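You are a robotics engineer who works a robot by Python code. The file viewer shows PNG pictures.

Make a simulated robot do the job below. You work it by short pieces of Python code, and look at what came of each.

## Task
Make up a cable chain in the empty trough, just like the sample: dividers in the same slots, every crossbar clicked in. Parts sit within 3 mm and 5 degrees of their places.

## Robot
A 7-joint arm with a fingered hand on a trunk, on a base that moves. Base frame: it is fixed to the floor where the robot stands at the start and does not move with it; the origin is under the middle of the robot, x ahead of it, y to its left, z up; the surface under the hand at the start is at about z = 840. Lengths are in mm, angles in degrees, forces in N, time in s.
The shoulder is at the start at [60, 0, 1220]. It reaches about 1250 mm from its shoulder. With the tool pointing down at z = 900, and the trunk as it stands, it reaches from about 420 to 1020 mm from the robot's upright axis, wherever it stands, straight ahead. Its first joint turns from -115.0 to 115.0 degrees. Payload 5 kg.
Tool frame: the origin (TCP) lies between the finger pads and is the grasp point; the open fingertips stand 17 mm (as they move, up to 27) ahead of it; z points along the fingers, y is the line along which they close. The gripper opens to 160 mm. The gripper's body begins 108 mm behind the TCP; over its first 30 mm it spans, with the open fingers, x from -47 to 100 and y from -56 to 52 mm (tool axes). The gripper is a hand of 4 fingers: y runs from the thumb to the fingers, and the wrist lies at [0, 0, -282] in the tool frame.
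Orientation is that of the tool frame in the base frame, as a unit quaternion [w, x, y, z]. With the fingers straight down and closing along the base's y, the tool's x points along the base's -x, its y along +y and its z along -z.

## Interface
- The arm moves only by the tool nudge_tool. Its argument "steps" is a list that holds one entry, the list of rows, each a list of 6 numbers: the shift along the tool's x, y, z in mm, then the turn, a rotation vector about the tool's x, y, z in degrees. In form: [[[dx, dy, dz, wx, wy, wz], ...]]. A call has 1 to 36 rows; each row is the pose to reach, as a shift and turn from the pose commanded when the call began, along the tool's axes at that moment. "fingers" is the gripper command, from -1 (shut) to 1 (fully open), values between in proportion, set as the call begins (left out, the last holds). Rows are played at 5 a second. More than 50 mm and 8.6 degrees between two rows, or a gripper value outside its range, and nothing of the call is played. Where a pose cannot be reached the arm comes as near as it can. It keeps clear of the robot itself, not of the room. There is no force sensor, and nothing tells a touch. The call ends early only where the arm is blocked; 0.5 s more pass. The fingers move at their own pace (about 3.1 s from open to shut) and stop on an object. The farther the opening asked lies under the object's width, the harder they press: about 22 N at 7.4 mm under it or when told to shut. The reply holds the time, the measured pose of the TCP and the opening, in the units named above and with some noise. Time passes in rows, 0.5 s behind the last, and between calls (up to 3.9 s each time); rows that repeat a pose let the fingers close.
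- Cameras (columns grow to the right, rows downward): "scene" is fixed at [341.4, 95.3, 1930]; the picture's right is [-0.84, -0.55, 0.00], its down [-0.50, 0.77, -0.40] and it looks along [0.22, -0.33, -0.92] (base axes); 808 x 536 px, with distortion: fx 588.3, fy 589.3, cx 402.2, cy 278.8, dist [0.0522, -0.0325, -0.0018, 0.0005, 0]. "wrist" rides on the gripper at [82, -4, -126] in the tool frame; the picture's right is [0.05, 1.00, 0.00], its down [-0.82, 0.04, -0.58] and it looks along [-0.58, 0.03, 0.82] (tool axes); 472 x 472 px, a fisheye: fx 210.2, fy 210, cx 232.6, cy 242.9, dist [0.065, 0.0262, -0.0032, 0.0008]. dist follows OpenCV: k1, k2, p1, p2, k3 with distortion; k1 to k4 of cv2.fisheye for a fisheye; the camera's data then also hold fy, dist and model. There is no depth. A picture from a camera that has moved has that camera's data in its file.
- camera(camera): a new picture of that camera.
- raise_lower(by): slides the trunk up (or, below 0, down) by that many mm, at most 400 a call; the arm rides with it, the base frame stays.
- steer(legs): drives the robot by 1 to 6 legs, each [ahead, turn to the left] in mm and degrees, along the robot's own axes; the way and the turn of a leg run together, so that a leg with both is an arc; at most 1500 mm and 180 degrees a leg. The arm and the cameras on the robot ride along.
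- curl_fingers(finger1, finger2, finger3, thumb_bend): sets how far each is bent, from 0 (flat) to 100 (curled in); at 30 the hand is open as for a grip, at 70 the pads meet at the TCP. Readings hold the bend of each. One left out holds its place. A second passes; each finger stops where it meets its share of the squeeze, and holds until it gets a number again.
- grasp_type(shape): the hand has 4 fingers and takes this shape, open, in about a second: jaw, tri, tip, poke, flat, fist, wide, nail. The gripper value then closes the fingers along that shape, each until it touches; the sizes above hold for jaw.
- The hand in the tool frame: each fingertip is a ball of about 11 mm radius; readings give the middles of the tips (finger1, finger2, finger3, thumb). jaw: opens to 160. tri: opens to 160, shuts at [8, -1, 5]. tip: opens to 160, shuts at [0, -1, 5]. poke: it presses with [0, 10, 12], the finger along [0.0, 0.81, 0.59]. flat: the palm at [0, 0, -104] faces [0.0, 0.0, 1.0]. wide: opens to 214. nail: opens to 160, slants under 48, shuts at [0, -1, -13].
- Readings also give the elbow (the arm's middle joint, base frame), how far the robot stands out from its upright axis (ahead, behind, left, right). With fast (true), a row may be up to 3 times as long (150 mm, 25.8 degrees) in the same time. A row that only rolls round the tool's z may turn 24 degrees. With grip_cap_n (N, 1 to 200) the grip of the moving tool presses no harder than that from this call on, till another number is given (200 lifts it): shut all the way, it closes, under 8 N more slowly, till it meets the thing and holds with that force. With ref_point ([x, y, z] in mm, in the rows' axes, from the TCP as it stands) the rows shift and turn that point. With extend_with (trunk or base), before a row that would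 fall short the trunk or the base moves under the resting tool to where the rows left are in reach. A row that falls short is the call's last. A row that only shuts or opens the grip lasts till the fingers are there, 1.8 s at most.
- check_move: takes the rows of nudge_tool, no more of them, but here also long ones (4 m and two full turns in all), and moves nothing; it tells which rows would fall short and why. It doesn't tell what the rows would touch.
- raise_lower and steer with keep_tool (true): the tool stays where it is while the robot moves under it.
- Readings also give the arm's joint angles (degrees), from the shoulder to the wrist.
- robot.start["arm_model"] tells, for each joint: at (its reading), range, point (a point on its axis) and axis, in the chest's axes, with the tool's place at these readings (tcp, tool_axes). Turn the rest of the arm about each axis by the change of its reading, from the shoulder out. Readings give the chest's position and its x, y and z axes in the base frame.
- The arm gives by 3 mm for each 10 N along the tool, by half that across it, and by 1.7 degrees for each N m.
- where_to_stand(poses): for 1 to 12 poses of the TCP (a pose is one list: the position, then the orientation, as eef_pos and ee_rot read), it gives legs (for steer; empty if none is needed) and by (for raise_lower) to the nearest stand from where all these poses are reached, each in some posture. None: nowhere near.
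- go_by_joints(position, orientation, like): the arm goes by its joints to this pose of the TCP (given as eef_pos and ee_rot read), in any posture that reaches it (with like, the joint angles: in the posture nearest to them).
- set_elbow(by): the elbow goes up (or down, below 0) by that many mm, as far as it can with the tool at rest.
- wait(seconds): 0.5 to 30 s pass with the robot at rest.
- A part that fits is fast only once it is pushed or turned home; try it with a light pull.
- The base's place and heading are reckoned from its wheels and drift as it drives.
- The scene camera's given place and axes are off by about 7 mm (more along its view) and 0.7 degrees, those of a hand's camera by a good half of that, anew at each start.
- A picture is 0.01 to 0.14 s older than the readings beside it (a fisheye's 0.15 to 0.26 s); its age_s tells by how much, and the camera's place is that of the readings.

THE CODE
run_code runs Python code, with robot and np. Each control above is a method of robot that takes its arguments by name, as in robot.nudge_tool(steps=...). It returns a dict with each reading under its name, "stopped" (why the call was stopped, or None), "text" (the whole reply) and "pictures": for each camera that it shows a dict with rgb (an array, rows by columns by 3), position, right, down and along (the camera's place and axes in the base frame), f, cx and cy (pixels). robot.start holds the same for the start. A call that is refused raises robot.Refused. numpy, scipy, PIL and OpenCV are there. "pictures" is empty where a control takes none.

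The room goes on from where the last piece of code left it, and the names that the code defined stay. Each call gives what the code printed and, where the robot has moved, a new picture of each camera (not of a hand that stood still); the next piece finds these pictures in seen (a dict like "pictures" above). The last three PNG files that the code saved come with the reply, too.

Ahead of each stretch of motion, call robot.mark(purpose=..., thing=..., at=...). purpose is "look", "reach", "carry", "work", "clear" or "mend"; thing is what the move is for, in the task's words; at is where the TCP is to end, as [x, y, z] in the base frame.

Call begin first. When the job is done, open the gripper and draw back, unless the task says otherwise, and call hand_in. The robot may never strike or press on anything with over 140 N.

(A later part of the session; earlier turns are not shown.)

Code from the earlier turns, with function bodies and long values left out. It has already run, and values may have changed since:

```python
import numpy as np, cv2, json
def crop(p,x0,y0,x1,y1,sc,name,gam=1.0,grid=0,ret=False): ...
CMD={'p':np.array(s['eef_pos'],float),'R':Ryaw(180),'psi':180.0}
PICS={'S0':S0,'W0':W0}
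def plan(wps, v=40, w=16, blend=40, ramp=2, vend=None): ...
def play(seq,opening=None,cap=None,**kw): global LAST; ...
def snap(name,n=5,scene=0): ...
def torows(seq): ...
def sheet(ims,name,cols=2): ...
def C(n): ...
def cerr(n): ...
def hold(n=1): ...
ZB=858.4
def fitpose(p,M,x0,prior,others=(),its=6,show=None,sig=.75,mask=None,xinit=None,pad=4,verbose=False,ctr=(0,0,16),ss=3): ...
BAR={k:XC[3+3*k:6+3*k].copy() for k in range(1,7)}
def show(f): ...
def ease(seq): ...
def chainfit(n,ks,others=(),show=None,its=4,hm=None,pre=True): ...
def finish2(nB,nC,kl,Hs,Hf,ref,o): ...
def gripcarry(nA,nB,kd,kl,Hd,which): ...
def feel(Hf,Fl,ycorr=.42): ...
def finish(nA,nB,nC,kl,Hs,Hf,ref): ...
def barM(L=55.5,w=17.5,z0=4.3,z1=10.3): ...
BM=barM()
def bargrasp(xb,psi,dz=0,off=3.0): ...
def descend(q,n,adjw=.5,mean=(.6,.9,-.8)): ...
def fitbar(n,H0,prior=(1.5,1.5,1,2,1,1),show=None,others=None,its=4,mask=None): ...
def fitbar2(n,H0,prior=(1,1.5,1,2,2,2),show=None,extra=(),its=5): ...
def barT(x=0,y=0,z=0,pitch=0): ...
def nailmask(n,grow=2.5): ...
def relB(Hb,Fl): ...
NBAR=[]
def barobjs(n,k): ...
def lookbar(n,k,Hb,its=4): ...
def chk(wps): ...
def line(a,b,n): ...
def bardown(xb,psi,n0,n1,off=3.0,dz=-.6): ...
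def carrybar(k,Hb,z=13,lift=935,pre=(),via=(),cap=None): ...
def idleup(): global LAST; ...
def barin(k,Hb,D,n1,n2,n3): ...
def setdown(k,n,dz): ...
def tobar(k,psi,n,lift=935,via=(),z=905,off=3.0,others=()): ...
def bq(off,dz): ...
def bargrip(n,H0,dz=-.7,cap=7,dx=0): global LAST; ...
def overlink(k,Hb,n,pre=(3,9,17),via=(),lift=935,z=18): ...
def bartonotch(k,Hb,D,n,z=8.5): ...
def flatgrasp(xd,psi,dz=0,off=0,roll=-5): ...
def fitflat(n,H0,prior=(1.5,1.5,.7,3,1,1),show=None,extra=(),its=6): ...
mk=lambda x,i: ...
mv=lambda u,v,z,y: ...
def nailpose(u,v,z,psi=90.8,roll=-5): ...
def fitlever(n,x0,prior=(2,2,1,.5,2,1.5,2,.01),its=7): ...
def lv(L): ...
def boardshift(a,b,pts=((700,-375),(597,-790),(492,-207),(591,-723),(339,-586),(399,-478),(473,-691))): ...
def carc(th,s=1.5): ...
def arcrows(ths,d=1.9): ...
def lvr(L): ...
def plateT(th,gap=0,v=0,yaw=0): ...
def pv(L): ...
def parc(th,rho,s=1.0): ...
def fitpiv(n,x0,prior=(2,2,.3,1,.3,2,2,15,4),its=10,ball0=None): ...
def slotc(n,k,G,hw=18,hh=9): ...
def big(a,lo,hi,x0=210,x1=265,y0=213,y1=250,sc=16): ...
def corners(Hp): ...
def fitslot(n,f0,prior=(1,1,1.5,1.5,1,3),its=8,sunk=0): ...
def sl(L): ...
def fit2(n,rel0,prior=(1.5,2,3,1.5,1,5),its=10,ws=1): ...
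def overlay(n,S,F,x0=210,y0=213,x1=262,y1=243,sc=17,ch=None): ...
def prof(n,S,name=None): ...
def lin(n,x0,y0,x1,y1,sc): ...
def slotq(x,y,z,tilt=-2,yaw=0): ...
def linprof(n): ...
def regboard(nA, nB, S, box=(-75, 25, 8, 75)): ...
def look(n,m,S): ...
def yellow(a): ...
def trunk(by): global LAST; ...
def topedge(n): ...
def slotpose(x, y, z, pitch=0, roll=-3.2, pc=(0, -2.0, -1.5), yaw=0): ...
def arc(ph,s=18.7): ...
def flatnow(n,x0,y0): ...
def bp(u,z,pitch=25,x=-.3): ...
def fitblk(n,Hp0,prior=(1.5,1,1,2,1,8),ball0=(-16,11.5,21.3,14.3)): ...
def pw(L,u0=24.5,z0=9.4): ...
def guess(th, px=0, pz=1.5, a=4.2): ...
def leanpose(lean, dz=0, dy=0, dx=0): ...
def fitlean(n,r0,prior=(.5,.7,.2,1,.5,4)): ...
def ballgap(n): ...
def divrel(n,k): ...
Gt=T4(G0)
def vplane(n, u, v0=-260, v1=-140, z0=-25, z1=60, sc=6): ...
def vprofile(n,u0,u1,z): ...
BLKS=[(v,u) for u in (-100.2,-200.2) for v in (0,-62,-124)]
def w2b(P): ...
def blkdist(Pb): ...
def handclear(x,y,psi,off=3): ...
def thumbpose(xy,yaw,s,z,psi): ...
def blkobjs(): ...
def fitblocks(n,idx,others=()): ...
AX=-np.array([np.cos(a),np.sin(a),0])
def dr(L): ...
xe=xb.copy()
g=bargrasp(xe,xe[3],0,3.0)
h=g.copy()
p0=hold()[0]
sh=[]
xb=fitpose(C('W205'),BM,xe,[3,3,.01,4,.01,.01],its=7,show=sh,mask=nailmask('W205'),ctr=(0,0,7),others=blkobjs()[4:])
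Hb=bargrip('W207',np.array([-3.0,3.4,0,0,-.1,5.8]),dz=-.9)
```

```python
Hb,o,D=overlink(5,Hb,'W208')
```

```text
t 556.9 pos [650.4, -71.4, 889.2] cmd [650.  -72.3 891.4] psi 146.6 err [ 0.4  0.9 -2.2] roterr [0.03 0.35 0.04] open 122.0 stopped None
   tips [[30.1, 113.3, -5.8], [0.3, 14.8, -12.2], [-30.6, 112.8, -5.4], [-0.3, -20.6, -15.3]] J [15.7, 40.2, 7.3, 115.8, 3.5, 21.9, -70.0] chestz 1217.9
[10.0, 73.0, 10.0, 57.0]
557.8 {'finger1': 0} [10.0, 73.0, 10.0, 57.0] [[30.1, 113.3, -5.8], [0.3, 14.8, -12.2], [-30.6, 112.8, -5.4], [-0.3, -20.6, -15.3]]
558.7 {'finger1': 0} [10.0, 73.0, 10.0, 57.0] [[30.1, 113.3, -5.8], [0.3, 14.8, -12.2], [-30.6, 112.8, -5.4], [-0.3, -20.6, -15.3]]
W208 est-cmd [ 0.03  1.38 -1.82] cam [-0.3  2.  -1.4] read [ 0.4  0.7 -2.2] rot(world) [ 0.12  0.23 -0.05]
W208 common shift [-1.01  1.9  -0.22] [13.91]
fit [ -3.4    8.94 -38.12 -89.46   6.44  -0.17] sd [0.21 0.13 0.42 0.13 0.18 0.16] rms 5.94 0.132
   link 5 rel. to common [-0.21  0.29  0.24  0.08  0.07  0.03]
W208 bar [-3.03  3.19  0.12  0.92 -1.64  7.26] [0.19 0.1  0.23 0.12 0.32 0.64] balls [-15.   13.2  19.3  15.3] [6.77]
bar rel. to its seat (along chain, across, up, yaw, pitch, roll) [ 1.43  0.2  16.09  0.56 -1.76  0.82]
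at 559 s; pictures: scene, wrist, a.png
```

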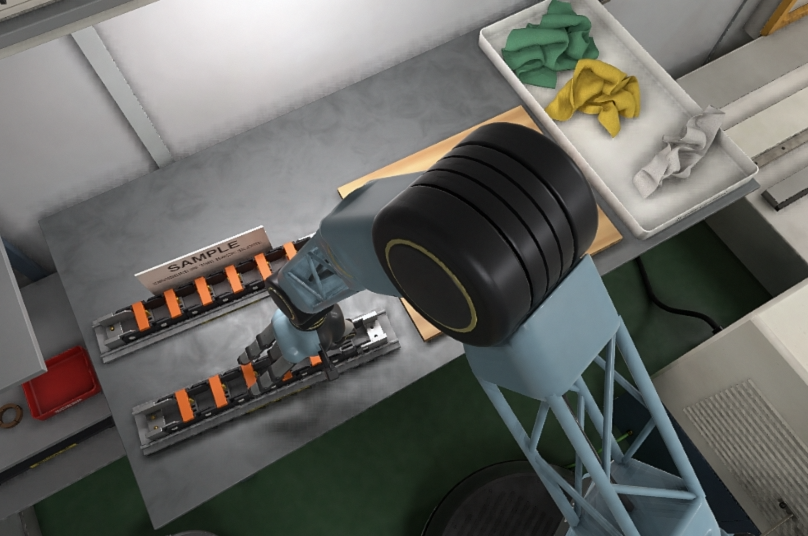

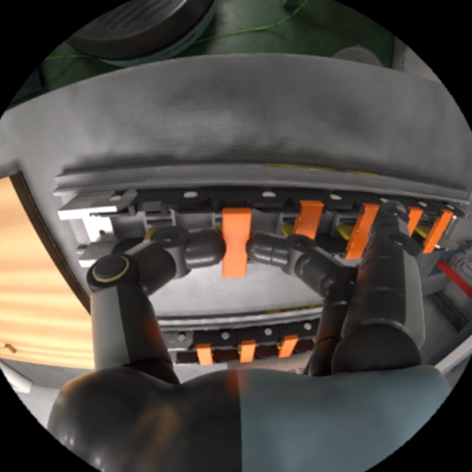

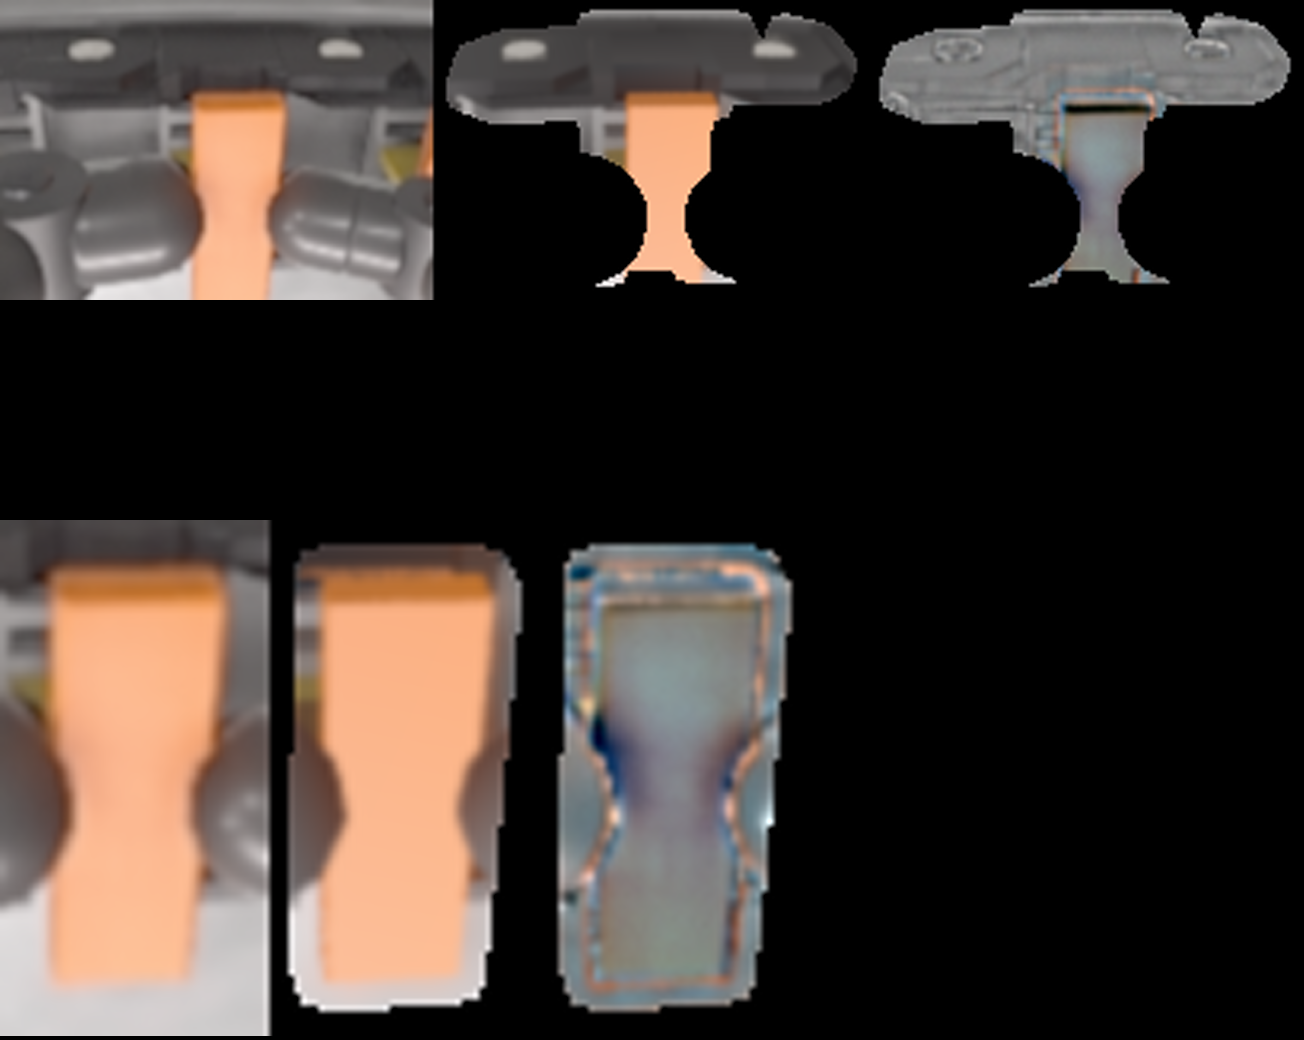

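```python
LAST=robot.curl_fingers(finger1=0,finger3=0); print(LAST['time'],LAST['bend'],LAST['fingertips']); print(LAST['text'][-700:])
for n in ['W%d'%i for i in range(101,140)]:
    if n in PICS and 'read' in PICS[n]: print(n,PICS[n]['read']['time'],PICS[n]['cmd']['p'][2].round(1),PICS[n]['read']['bend'])
```

```text
559.6 [10.0, 73.0, 10.0, 57.0] [[30.1, 113.3, -5.8], [0.3, 14.8, -12.2], [-30.6, 112.8, -5.4], [-0.3, -20.6, -15.3]]
time: 559.6
eef_pos: [650.4, -71.6, 889.2]
ee_rot: [0.013, 0.287, 0.956, 0.054]
opening: 122.0
shape: fingers
bend: [10.0, 73.0, 10.0, 57.0]
fingertips: [[30.1, 113.3, -5.8], [0.3, 14.8, -12.2], [-30.6, 112.8, -5.4], [-0.3, -20.6, -15.3]]
joint angles: [15.7, 40.2, 7.3, 115.8, 3.5, 21.9, -70.0]
elbow: [404.5, -91.5, 1572.7]
trunk travel left (down, up): [-573.0, 417.0]
robot x, y, heading: [1.7, 3.6, 0.0]
stands out: [754.0, 310.0, 350.0, 350.0]
chest position: [0.6, -0.6, 1217.9]
chest axes: [[1.0, 0.0, -0.0001], [0.0, 1.0, 0.0], [0.0001, 0.0, 1.0]]
W101 272.3 859.7 [1.0, 68.0, 2.0, 53.0]
W102 274.4 858.8 [18.0, 73.0, 19.0, 56.0]
W103 276.8 890.8 [11.0, 73.0, 9.0, 56.0]
W104 281.9 884.9 [11.0, 73.0, 9.0, 56.0]
W105 283.6 871.6 [11.0, 73.0, 9.0, 56.0]
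W106 284.7 866.6 [10.0, 73.0, 8.0, 56.0]
W107 286.0 876.9 [6.0, 73.0, 8.0, 56.0]
W108 286.9 880.9 [6.0, 73.0, 8.0, 56.0]
W109 290.3 905.4 [2.0, 68.0, 4.0, 53.0]
W110 296.1 905.0 [2.0, 68.0, 5.0, 53.0]
W111 297.9 858.9 [2.0, 68.0, 5.0, 53.0]
W112 300.9 858.2 [10.0, 73.0, 15.0, 56.0]
W113 308.3 887.4 [1.0, 73.0, 18.0, 56.0]
W114 317.1 895.4 [1.0, 73.0, 13.0, 56.0]
W115 320.3 881.8 [1.0, 73.0, 2.0, 56.0]
W116 322.1 871.6 [1.0, 73.0, 4.0, 56.0]
W117 323.2 866.6 [1.0, 73.0, 5.0, 56.0]
W118 324.7 880.9 [1.0, 73.0, 9.0, 56.0]
W119 328.6 905.2 [3.0, 68.0, 2.0, 53.0]
W120 335.4 905.0 [3.0, 68.0, 2.0, 53.0]
W121 337.1 859.1 [3.0, 68.0, 2.0, 53.0]
W122 339.6 858.2 [16.0, 73.0, 12.0, 57.0]
W123 349.9 896.1 [17.0, 73.0, 0.0, 57.0]
W124 352.7 894.1 [14.0, 73.0, 0.0, 57.0]
W125 354.8 893.6 [1.0, 73.0, 0.0, 57.0]
W126 356.2 881.4 [0.0, 73.0, 0.0, 57.0]
W127 357.7 872.2 [0.0, 73.0, 0.0, 57.0]
W128 358.8 867.2 [0.0, 73.0, 0.0, 57.0]
W129 360.7 881.0 [0.0, 73.0, 0.0, 57.0]
W130 364.5 905.7 [2.0, 68.0, 1.0, 53.0]
W131 369.0 905.0 [2.0, 68.0, 1.0, 53.0]
W132 371.6 859.4 [2.0, 68.0, 1.0, 53.0]
W133 374.5 858.7 [10.0, 73.0, 10.0, 56.0]
W134 381.6 892.5 [4.0, 73.0, 0.0, 56.0]
W135 382.9 884.2 [4.0, 73.0, 0.0, 56.0]
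W136 384.4 871.9 [4.0, 73.0, 0.0, 56.0]
W137 385.5 866.9 [4.0, 73.0, 0.0, 56.0]
W138 387.0 880.7 [4.0, 73.0, 0.0, 56.0]
W139 390.7 905.4 [1.0, 68.0, 8.0, 54.0]
at 560 s; pictures: scene, wrist
```

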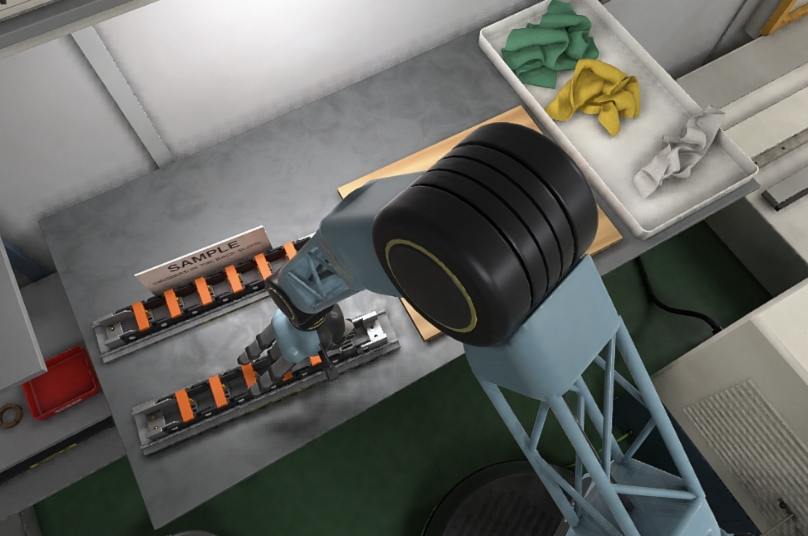

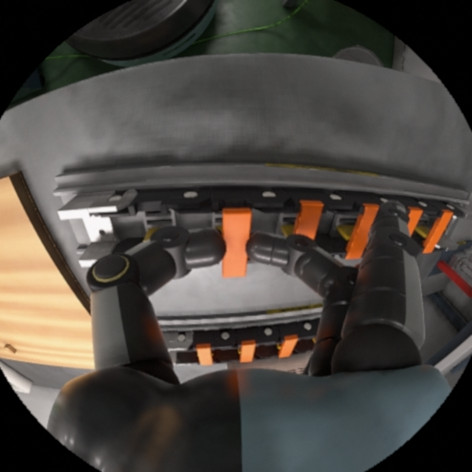

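```python
Hb,o,D=bartonotch(5,Hb,D,'W209')
```

```text
t 561.1 pos [648.2, -74.1, 882.8] cmd [649.6 -73.8 883.8] psi 146.3 err [-1.4 -0.3 -1. ] roterr [ 0.03  0.38 -0.22] open 122.0 stopped None
   tips [[30.1, 113.3, -5.8], [0.3, 14.8, -12.2], [-30.6, 112.8, -5.4], [-0.3, -20.6, -15.3]] J [16.0, 40.9, 7.3, 115.7, 3.4, 21.3, -70.2] chestz 1217.9
[10.0, 73.0, 10.0, 57.0]
W209 est-cmd [-0.71  0.26 -1.16] cam [ 0.   0.8 -1.3] read [-1.4 -0.3 -1. ] rot(world) [0.16 0.24 0.24]
W209 common shift [-0.19  3.06  0.02] [13.35]
fit [ -2.45   6.6  -32.19 -89.51   6.47  -0.07] sd [0.19 0.12 0.29 0.12 0.17 0.15] rms 5.37 0.138
   link 5 rel. to common [-0.12 -0.09 -0.65  0.06  0.08  0.16]
W209 bar [-2.65  3.12  0.34  0.87 -1.88  6.88] [0.19 0.1  0.23 0.11 0.31 0.63] balls [-15.   13.4  19.3  15.4] [6.78]
bar rel. to its seat (along chain, across, up, yaw, pitch, roll) [-0.21 -0.27 10.16  0.59 -1.9   0.41]
at 561 s; pictures: scene, wrist, a.png
```

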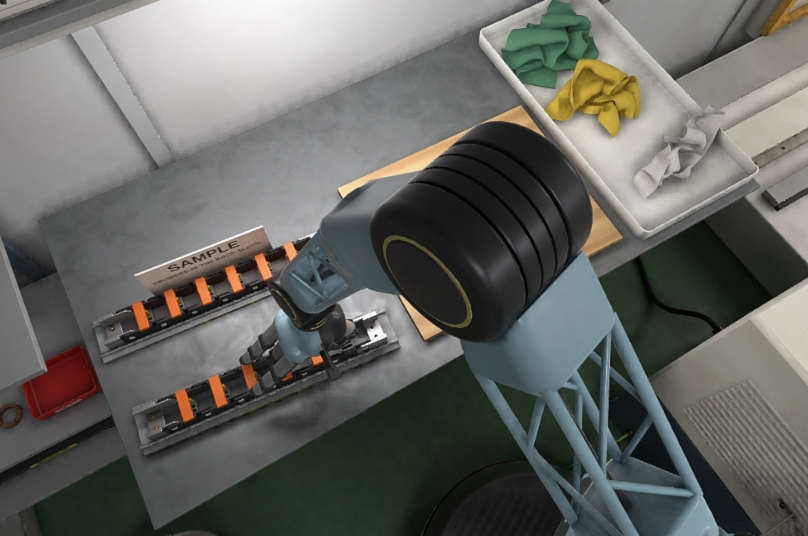

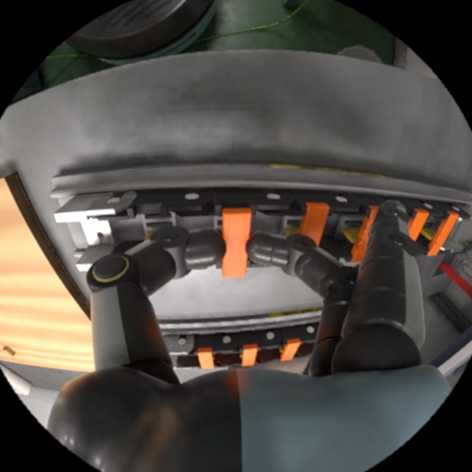

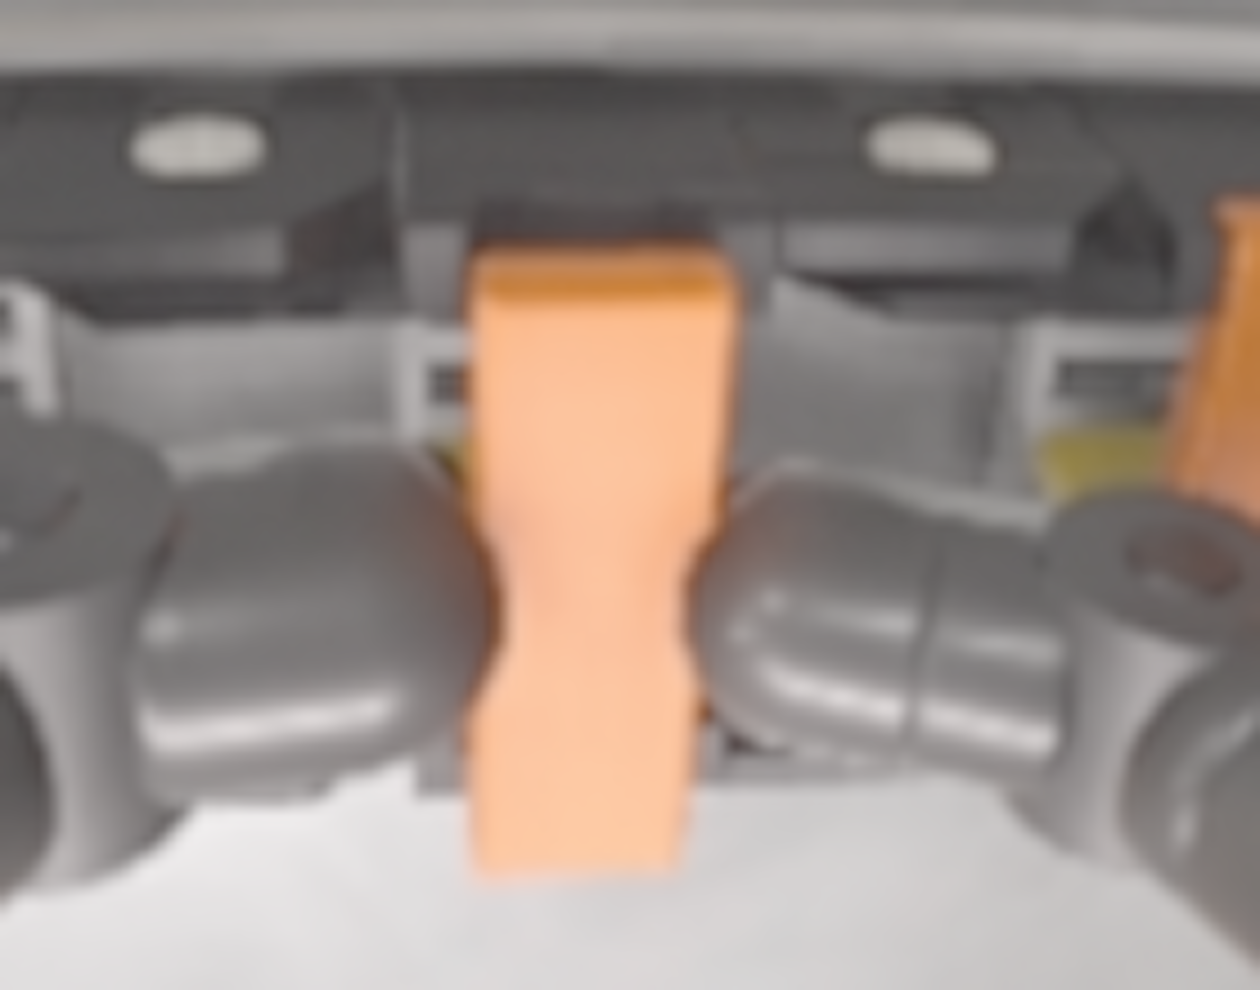

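```python
H3,o,D,ok=barin(5,Hb,D,'W210','W211','W212'); print(ok,LAST['bend'])
```

```text
t 562.6 pos [650.3, -73.8, 873.7] cmd [649.8 -73.8 871.7] psi 146.3 err [ 0.5 -0.   2. ] roterr [-0.24 -0.14 -0.14] open 123.5 stopped None
   tips [[30.4, 115.2, -5.9], [-0.2, 14.9, -13.3], [-30.2, 120.7, -10.6], [-0.3, -20.6, -15.3]] J [15.9, 41.8, 7.3, 116.0, 3.3, 19.7, -70.0] chestz 1217.9
W210 est-cmd [0.04 1.29 1.58] cam [-0.4  2.6  1.1] read [ 0.5 -0.   2. ] rot(world) [ 0.   -0.24  0.05]
W210 common shift [-1.42  1.49 -0.25] [13.56]
fit [ -2.98   5.19 -22.34 -89.02   6.42   0.68] sd [0.17 0.1  0.2  0.11 0.16 0.15] rms 6.15 0.159
   link 5 rel. to common [ 0.03  0.18 -0.02  0.36 -0.1   0.36]
W210 bar [-3.7   2.92  0.69  1.1  -0.89  8.97] [0.22 0.11 0.27 0.13 0.31 0.66] balls [-15.3  13.6  19.1  16.2] [6.35]
bar rel. to its seat (along chain, across, up, yaw, pitch, roll) [-0.34 -0.48  0.6   0.21 -0.19  2.55]
t 564.0 pos [649.6, -72.1, 871.6] cmd [649.8 -73.8 866.7] psi 146.3 err [-0.2  1.7  4.9] roterr [-0.1  -0.08  0.11] open 127.4 stopped None
   tips [[29.8, 119.8, -9.3], [0.6, 15.4, -14.0], [-30.0, 119.7, -10.8], [0.3, -19.7, -15.7]] J [15.5, 42.1, 7.0, 115.8, 3.2, 19.6, -69.8] chestz 1217.8
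W211 est-cmd [0.04 2.02 4.56] cam [0.3 2.3 4.2] read [-0.2  1.7  4.9] rot(world) [-0.07 -0.17 -0.11]
W211 common shift [-0.84  1.34  0.04] [13.64]
fit [ -2.56   5.41 -19.53 -89.27   6.37   0.74] sd [0.17 0.1  0.19 0.11 0.16 0.14] rms 6.18 0.141
   link 5 rel. to common [-0.07  0.45  0.44 -0.05 -0.06  0.48]
W211 bar [-4.79  2.96  1.39  1.15 -0.25  9.19] [0.26 0.11 0.32 0.13 0.39 0.75] balls [-15.3  15.5  19.2  17.4] [5.55]
bar rel. to its seat (along chain, across, up, yaw, pitch, roll) [ 0.09 -2.   -1.46  0.44  0.54  2.82]
t 565.5 pos [651.0, -74.0, 878.2] cmd [649.8 -73.8 880.5] psi 146.3 err [ 1.2 -0.2 -2.3] roterr [ 0.12 -0.14 -0.03] open 131.2 stopped None
   tips [[30.3, 123.0, -13.1], [-0.1, 15.5, -12.1], [-30.0, 119.7, -10.8], [0.0, -20.5, -15.3]] J [15.5, 41.3, 7.0, 115.8, 3.2, 20.6, -69.6] chestz 1218.1
W212 est-cmd [ 0.98  1.14 -1.57] cam [ 0.8  2.5 -0.9] read [ 1.2 -0.2 -2.3] rot(world) [-0.2  -0.08 -0.06]
W212 common shift [2.57 1.93 0.06] [11.64]
fit [  1.9    6.57 -27.75 -89.62   6.21   0.07] sd [0.2  0.13 0.34 0.17 0.18 0.17] rms 8.02 0.207
   link 5 rel. to common [ 0.01  0.2  -0.14 -0.35 -0.06 -0.14]
W212 bar [-3.31  3.31 -0.3   0.76 -1.92  7.51] [0.23 0.11 0.28 0.12 0.31 0.69] balls [-14.9  13.6  19.4  15.5] [7.52]
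bar rel. to its seat (along chain, across, up, yaw, pitch, roll) [ 0.23 -5.2   5.09  0.59 -1.79  1.3 ]
link height -0.3036966553597722 pressed 0.33215735559736004
True [2.0, 73.0, 4.0, 56.0]
at 566 s; pictures: scene, wrist, a.png
```

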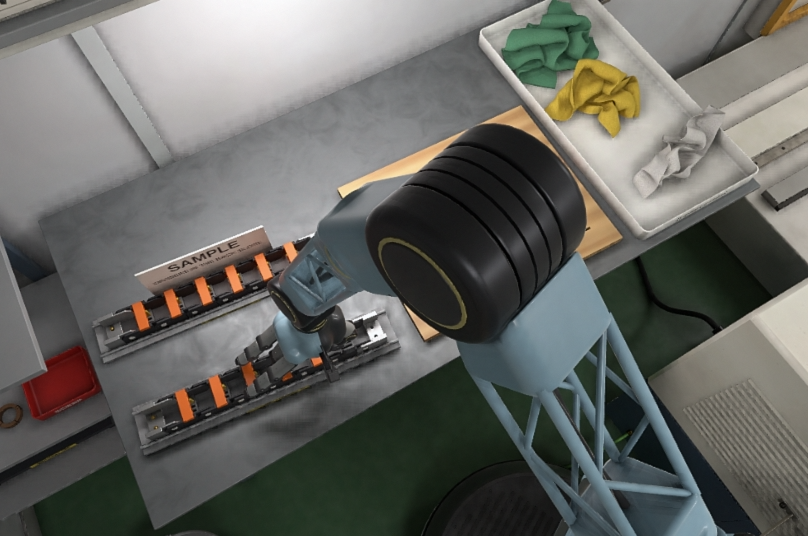

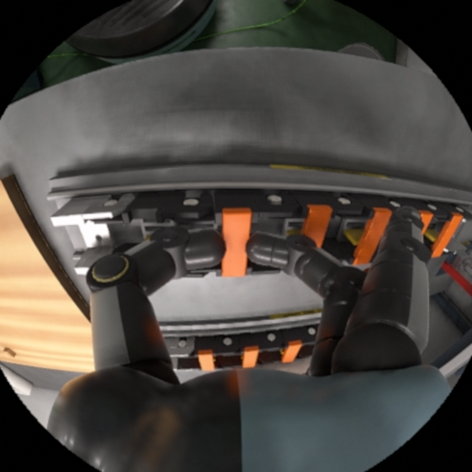

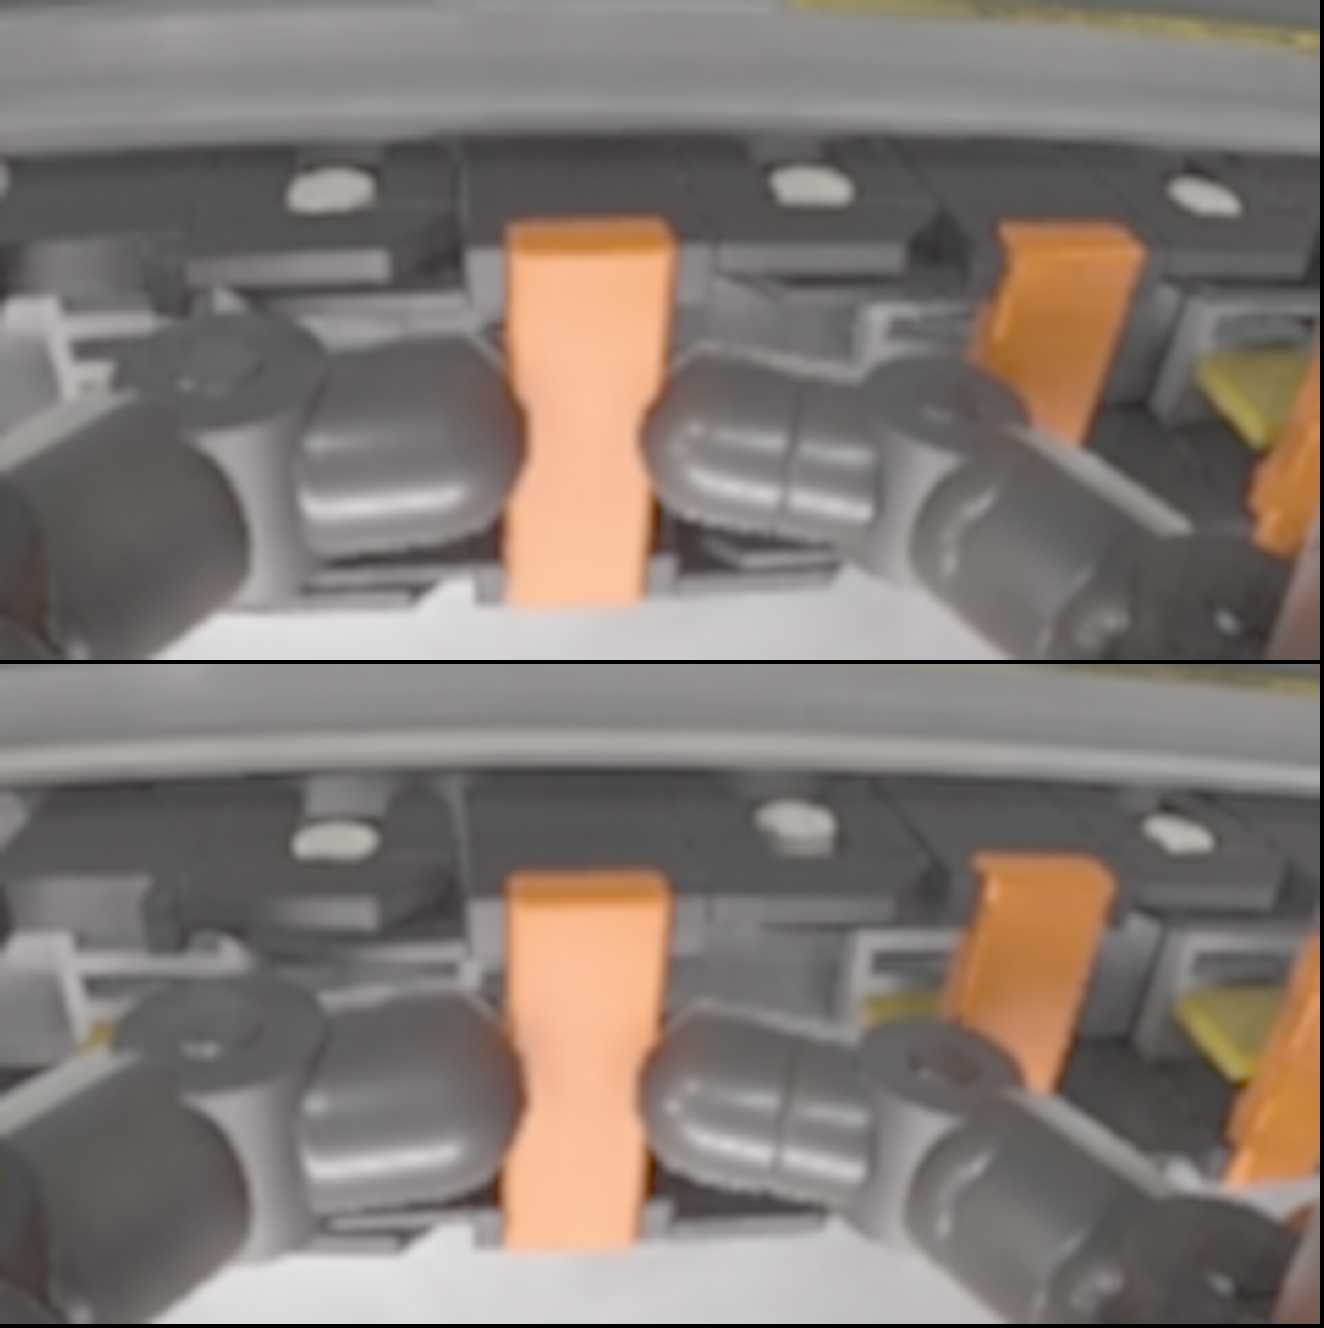

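```python
robot.mark(purpose='work',thing='crossbar',at=[round(float(v),1) for v in CMD['p']+[0,0,-7.3]])
o=setdown(5,'W213',-7.3)
print(CMD['p'],NBAR)
```

```text
t 566.6 pos [650.2, -71.9, 874.1] cmd [649.8 -73.8 873.2] psi 146.3 err [0.4 1.9 0.9] roterr [ 0.12 -0.14 -0.03] open 131.2 stopped None
   tips [[30.3, 123.0, -13.1], [0.2, 15.0, -13.6], [-30.0, 119.7, -10.8], [0.0, -20.5, -15.3]] J [15.5, 41.9, 7.0, 115.7, 3.1, 20.0, -69.5] chestz 1218.2
t 569.5 pos [651.2, -73.0, 905.1] cmd [649.8 -73.8 905.2] psi 146.3 err [ 1.4  0.8 -0.1] roterr [ 0.12 -0.14 -0.03] open 28.4 stopped None
   tips [[30.1, 119.7, -9.5], [-0.2, 24.1, -11.6], [-30.2, 124.9, -14.2], [0.8, -27.6, -13.3]] J [15.2, 38.6, 6.7, 116.1, 4.0, 22.9, -70.0] chestz 1217.7
[6.0, 68.0, 1.0, 53.0]
W213 est-cmd [1.01 1.22 0.2 ] cam [0.6 1.6 0.5] read [ 1.4  0.8 -0.1] rot(world) [-0.28 -0.06 -0.04]
W213 common shift [-2.29  1.88  0.77] [15.06]
fit [ -2.81   9.18 -52.62 -89.45   6.12   0.51] sd [0.16 0.09 0.25 0.11 0.16 0.15] rms 13.05 0.338
   link 5 rel. to common [ 0.17  0.26  0.61 -0.15 -0.08  0.25]
fit [ -3.76  68.99 -46.72 -89.06   6.23   0.4 ] sd [0.17 0.16 0.35 0.12 0.14 0.13] rms 6.67 0.186
   link 6 rel. to common [-0.03  0.31  0.02  0.54  0.04  0.1 ]
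fit [ -3.45   6.89 -29.91   0.79  -0.96   7.23] sd [0.41 0.13 0.63 0.18 0.53 0.84] rms 7.87 0.201
bar rel. to its seat (along chain, across, up, yaw, pitch, roll) [-0.15 -0.47  0.28  0.34 -0.42  1.12]
[649.80167373 -73.79370221 905.16874899] [1, 2, 3, 4, 5]
at 570 s; pictures: scene, wrist, a.png
```

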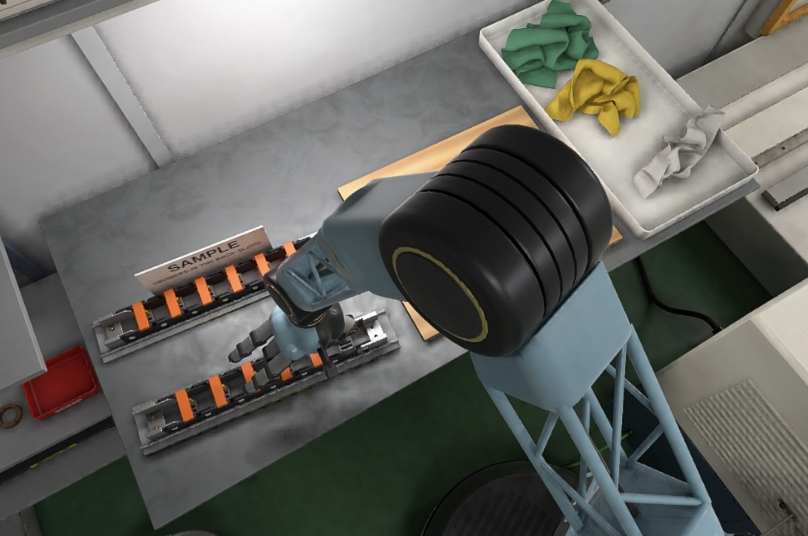

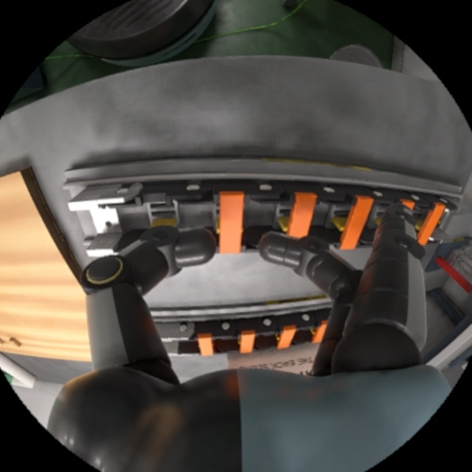

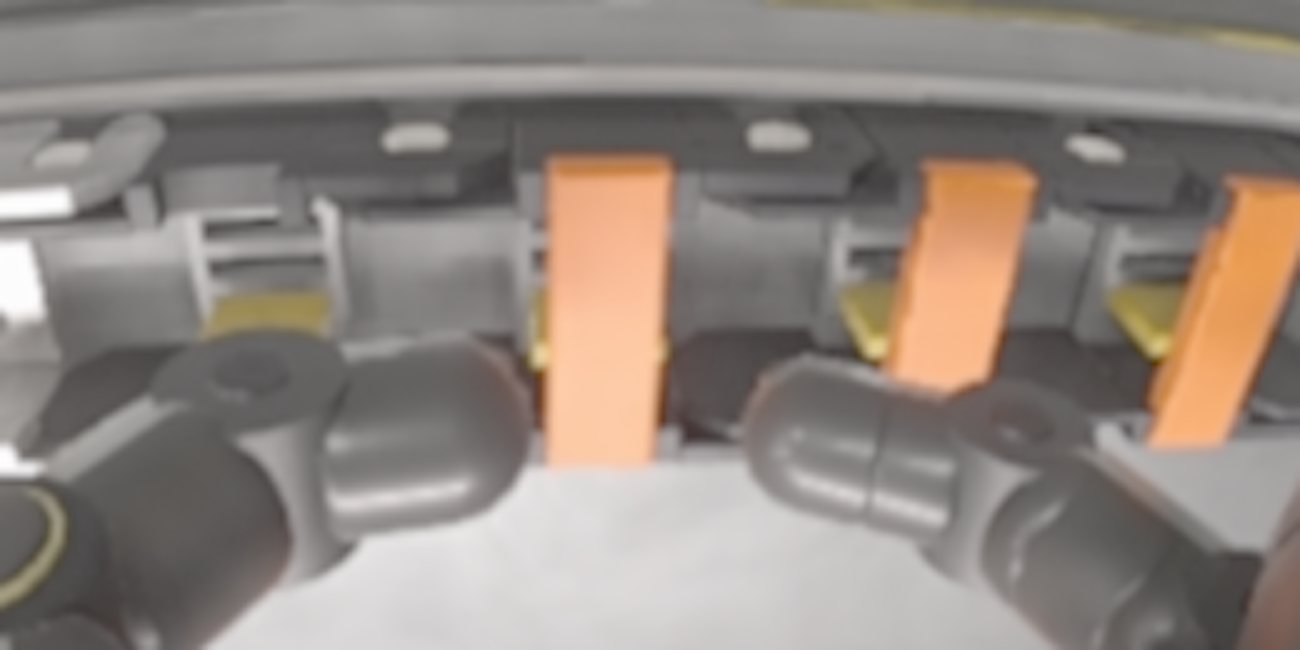

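```python
import cv2
from PIL import Image
def drawmap(items,fn='a.png',x0=380,x1=700,y0=-830,y1=-530,s=4):
    im=np.full((int((y1-y0)*s),int((x1-x0)*s),3),255,np.uint8)
    f=lambda p:(int((p[0]-x0)*s),int((y1-p[1])*s))
    def poly(P,c,t=2): cv2.polylines(im,[np.array([f(p) for p in P])],True,c,t)
    b2w=lambda v,u:(Gt@np.array([v,u,0,1]))[:2]
    for v,u in BLKS: poly([b2w(v+a,u+b) for a,b in((-7,-12),(7,-12),(7,12),(-7,12))],(150,100,30))
    cv2.line(im,f(b2w(-205.5,100)),f(b2w(-205.5,-350)),(0,0,0),2)
    for it in items:
        if it[0]=='bar':
            x,y,a=it[1]; a=np.radians(a); e=np.array([np.cos(a),np.sin(a)]); n=np.array([-e[1],e[0]])
            poly([np.array([x,y])+i*e+j*n for i,j in((-27,-7),(27,-7),(27,7),(-27,7))],it[2])
        if it[0]=='hand':
            x,y,psi=it[1]; a=np.radians(psi); ex=np.array([np.cos(a),np.sin(a)]); ey=np.array([np.sin(a),-np.cos(a)]); c=np.array([x,y])
            poly([c+i*ex+j*ey for i,j in((-13,-18),(13,-18),(13,-67),(-13,-67))],it[2],1)
            poly([c+i*ex+j*ey for i,j in((-10,18),(10,18),(10,50),(-10,50))],it[2],1)
            for i in(-30,30):
                for j in (108,125): cv2.circle(im,f(c+i*ex+j*ey),10*s,it[2],1)
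    Image.fromarray(im).save(fn)
print([ (np.array(m[0]) if isinstance(m,(tuple,list)) else m) for m in BM][:3])
q=thumbpose(BAR[5],2.4,13,10.3,184); print(q)
a=np.radians(197); 
drawmap([('bar',BAR[5],(255,100,0)),('bar',(528.4,-684,17),(255,0,0)),('hand',(q[0],q[1],184),(0,0,255)),('hand',(528.4+3*np.cos(a),-684+3*np.sin(a),197),(0,150,0))])
for dx,dy,yaw in ((49,10,17),(45,8,15),(52,12,20),(49,10,10),(49,10,2.4),(55,5,2.4),(50,0,2.4),(60,10,2.4),(40,0,2.4),(55,15,10)):
    print(dx,dy,yaw,np.round(handclear(BAR[5][0]+dx,BAR[5][1]+dy,180+yaw),1))
```

```text
[{'N': array([[ 0.,  0., -1.],
       [ 1.,  0.,  0.],
       [ 0.,  0.,  1.],
       [-1.,  0.,  0.],
       [ 0., -1.,  0.],
       [ 0.,  1.,  0.]], dtype=float32), 'D': array([-4.3 , 27.75, 10.3 , 27.75,  8.75,  8.75], dtype=float32), 'V': array([[-27.75,  -8.75,   4.3 ],
       [-27.75,   8.75,   4.3 ],
       [ 27.75,  -8.75,   4.3 ],
       [ 27.75,   8.75,   4.3 ],
       [ 27.75,  -8.75,  10.3 ],
       [ 27.75,   8.75,  10.3 ],
       [-27.75,  -8.75,  10.3 ],
       [-27.75,   8.75,  10.3 ]]), 'ids': array([0, 1, 2, 3, 4, 5])}, {'N': array([[ 0.,  0., -1.],
       [ 1.,  0.,  0.],
       [ 0.,  0.,  1.],
       [-1.,  0.,  0.],
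       [ 0., -1.,  0.],
       [ 0.,  1.,  0.]], dtype=float32), 'D': array([  0. , -15.8,   4.3,  19.3,   5.5,   5.5], dtype=float32), 'V': array([[-19.3,  -5.5,   0. ],
       [-19.3,   5.5,   0. ],
       [-15.8,  -5.5,   0. ],
       [-15.8,   5.5,   0. ],
       [-15.8,  -5.5,   4.3],
       [-15.8,   5.5,   4.3],
       [-19.3,  -5.5,   4.3],
       [-19.3,   5.5,   4.3]]), 'ids': array([0, 1, 2, 3, 4, 5])}, {'N': array([[ 0.,  0., -1.],
       [ 1.,  0.,  0.],
       [ 0.,  0.,  1.],
       [-1.,  0.,  0.],
       [ 0., -1.,  0.],
       [ 0.,  1.,  0.]], dtype=float32), 'D': array([  0. ,  19.3,   4.3, -15.8,   5.5,   5.5], dtype=float32), 'V': array([[15.8, -5.5,  0. ],
       [15.8,  5.5,  0. ],
       [19.3, -5.5,  0. ],
       [19.3,  5.5,  0. ],
       [19.3, -5.5,  4.3],
       [19.3,  5.5,  4.3],
       [15.8, -5.5,  4.3],
       [15.8,  5.5,  4.3]]), 'ids': array([0, 1, 2, 3, 4, 5])}]
[ 490.75028958 -669.79807824  868.64964582  184.            0.           -4.5       ]
49 10 17 [11.4  8.5  2.8 29.5]
45 8 15 [17.1  4.9  3.5 24.6]
52 12 20 [ 5.7 10.8  5.4 34.7]
49 10 10 [16.1 11.2 -9.2 25.5]
49 10 2.4 [ 20.9  10.6 -10.   22.2]
55 5 2.4 [ 15.2  16.4 -10.   20.7]
50 0 2.4 [ 20.4  14.2 -10.   13.9]
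60 10 2.4 [ 9.9 13.5 -8.2 27.4]
40 0 2.4 [30.4  4.3 -7.4  9.1]
55 15 10 [  9.3   6.6 -10.   32.8]
at 570 s; pictures: a.png
```

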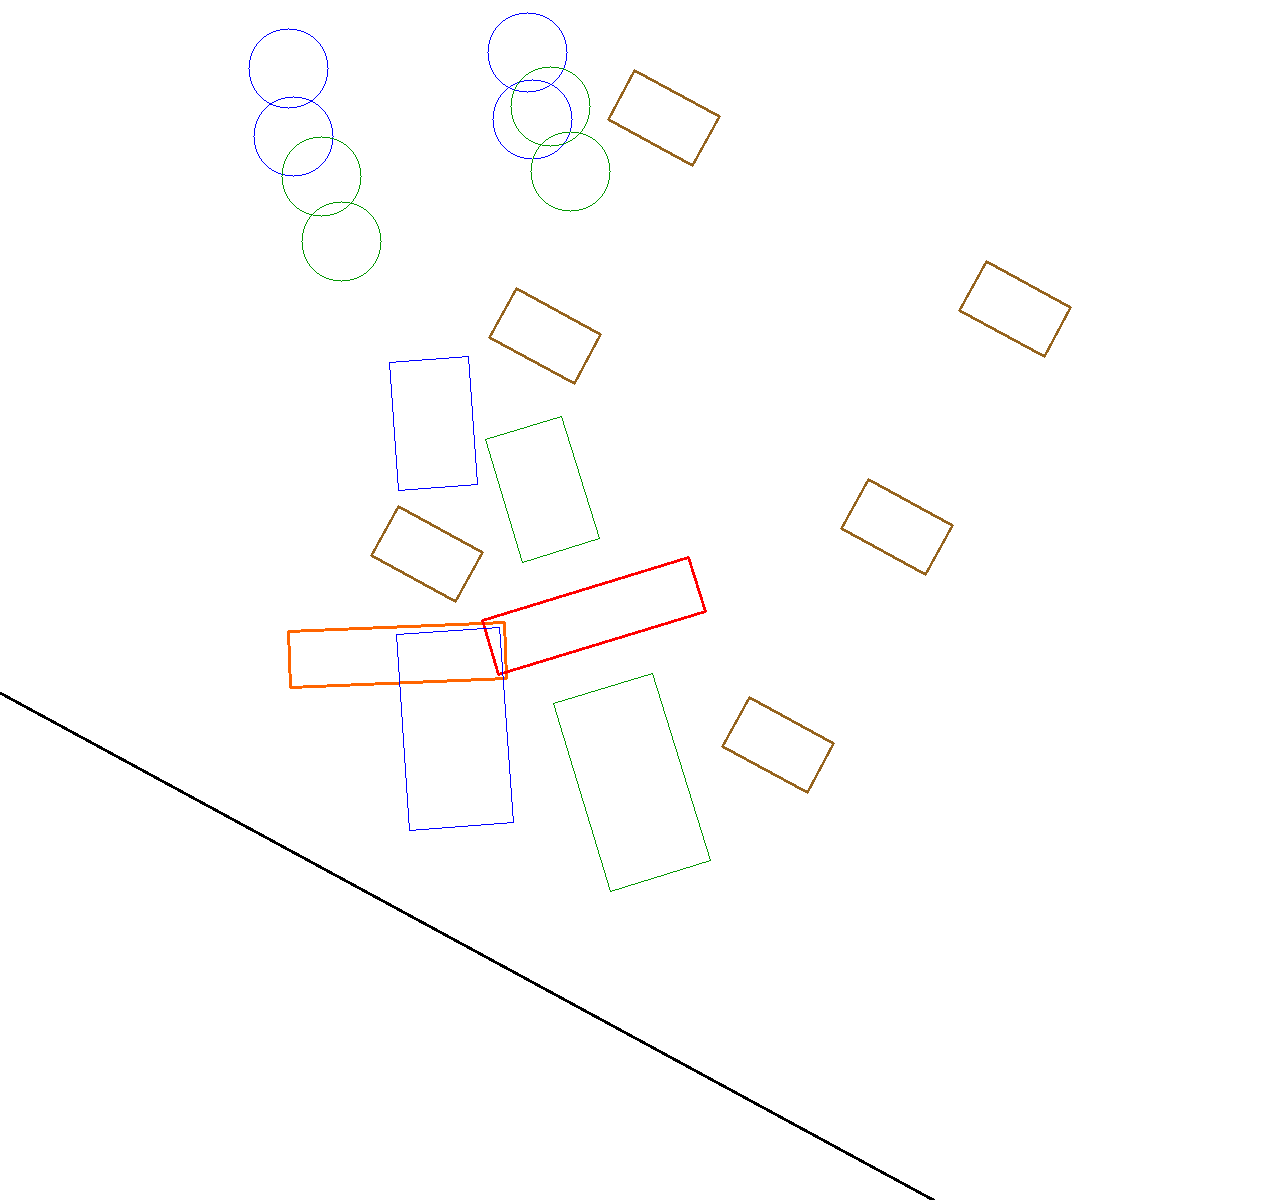

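```python
PS=184
q=thumbpose(BAR[5],BAR[5][2],13,10.3,PS)
robot.mark(purpose='reach',thing='crossbar',at=[round(float(v),1) for v in q[:3]])
h=thumbpose(BAR[5],BAR[5][2],13,10.3+26,PS); h[:3]-=np.array([.5,1.2,0])
p=hold()[0]; a=p+(h-p)*.10; a[2]=935; b=h+(p-h)*.06; b[2]=928
seq=ease(plan([a,b,h],blend=[40,30],ramp=3))
print(len(seq)); 
r=robot.check_move(steps=[torows([np.array(s) for s in seq[:36]])]); print(r['text'][:400])
```

```text
22
every row is in reach
fingertips at the last pose, as now bent (base frame): [[453.0, -555.0, 913.0], [489.0, -647.0, 908.0], [512.0, -545.0, 919.0], [493.0, -698.0, 906.0]]
at 570 s; pictures: scene, wrist
```

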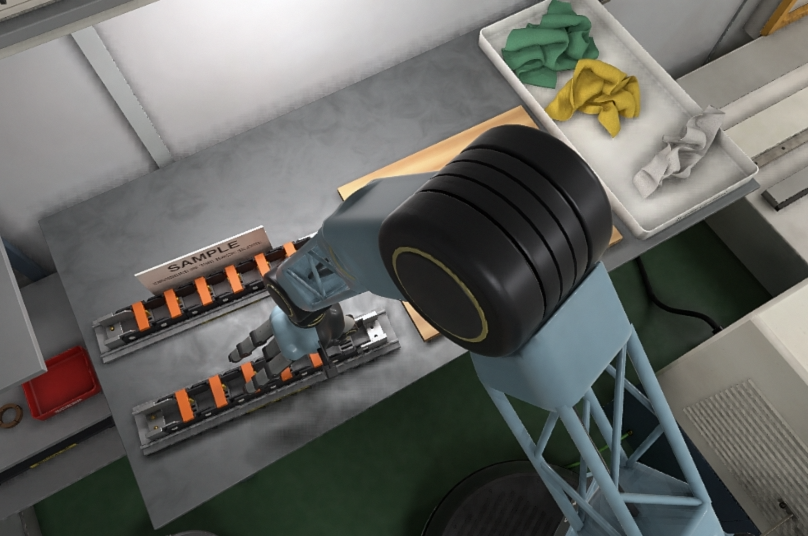

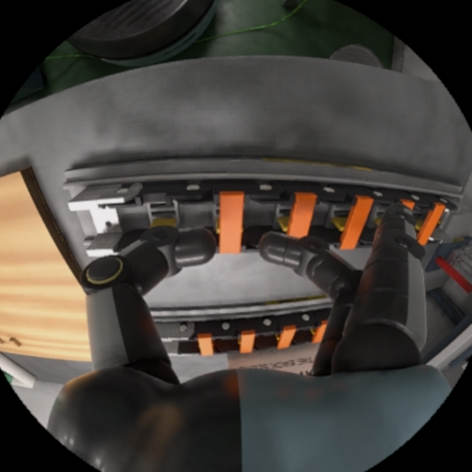

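```python
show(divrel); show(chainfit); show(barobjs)
sheet([crop(C(n),90,170,260,290,7,None,gam=.5,ret=True) for n in ('W209','W213')],'a.png',1)
```

```text
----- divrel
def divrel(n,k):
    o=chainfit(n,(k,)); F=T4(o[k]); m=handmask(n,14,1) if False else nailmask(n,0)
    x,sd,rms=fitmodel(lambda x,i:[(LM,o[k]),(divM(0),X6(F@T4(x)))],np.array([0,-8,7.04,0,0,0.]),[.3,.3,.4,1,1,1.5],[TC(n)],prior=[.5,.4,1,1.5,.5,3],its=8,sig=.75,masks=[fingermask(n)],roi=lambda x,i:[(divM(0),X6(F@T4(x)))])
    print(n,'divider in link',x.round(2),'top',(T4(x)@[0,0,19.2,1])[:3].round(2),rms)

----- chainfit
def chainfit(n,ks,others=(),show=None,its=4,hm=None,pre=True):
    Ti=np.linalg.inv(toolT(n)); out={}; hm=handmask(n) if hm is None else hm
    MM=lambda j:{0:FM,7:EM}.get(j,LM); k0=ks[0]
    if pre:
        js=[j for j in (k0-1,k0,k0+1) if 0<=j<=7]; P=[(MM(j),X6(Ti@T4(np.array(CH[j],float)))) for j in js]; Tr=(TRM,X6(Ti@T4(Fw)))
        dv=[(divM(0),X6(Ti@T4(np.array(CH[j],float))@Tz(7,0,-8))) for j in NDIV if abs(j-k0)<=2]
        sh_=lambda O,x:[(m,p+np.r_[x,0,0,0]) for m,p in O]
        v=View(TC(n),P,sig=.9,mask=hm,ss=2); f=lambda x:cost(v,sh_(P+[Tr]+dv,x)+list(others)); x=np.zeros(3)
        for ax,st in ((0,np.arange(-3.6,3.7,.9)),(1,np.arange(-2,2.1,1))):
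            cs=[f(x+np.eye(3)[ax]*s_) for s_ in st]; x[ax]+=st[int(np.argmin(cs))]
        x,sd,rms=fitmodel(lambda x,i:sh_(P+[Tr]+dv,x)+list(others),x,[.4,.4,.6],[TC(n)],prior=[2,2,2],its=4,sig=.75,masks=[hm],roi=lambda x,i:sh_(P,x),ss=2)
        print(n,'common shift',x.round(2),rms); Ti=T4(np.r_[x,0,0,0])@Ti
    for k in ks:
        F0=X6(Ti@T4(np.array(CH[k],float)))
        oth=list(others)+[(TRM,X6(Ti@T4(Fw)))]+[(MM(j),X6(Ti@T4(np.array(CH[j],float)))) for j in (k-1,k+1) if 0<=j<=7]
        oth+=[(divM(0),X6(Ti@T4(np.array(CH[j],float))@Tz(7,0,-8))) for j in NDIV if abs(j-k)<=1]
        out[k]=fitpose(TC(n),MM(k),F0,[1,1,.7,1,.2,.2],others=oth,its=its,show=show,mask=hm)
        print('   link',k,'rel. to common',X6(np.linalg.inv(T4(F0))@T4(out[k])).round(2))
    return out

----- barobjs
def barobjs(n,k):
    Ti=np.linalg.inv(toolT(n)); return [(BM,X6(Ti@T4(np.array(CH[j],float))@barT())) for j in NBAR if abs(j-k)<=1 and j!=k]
at 570 s; pictures: a.png
```

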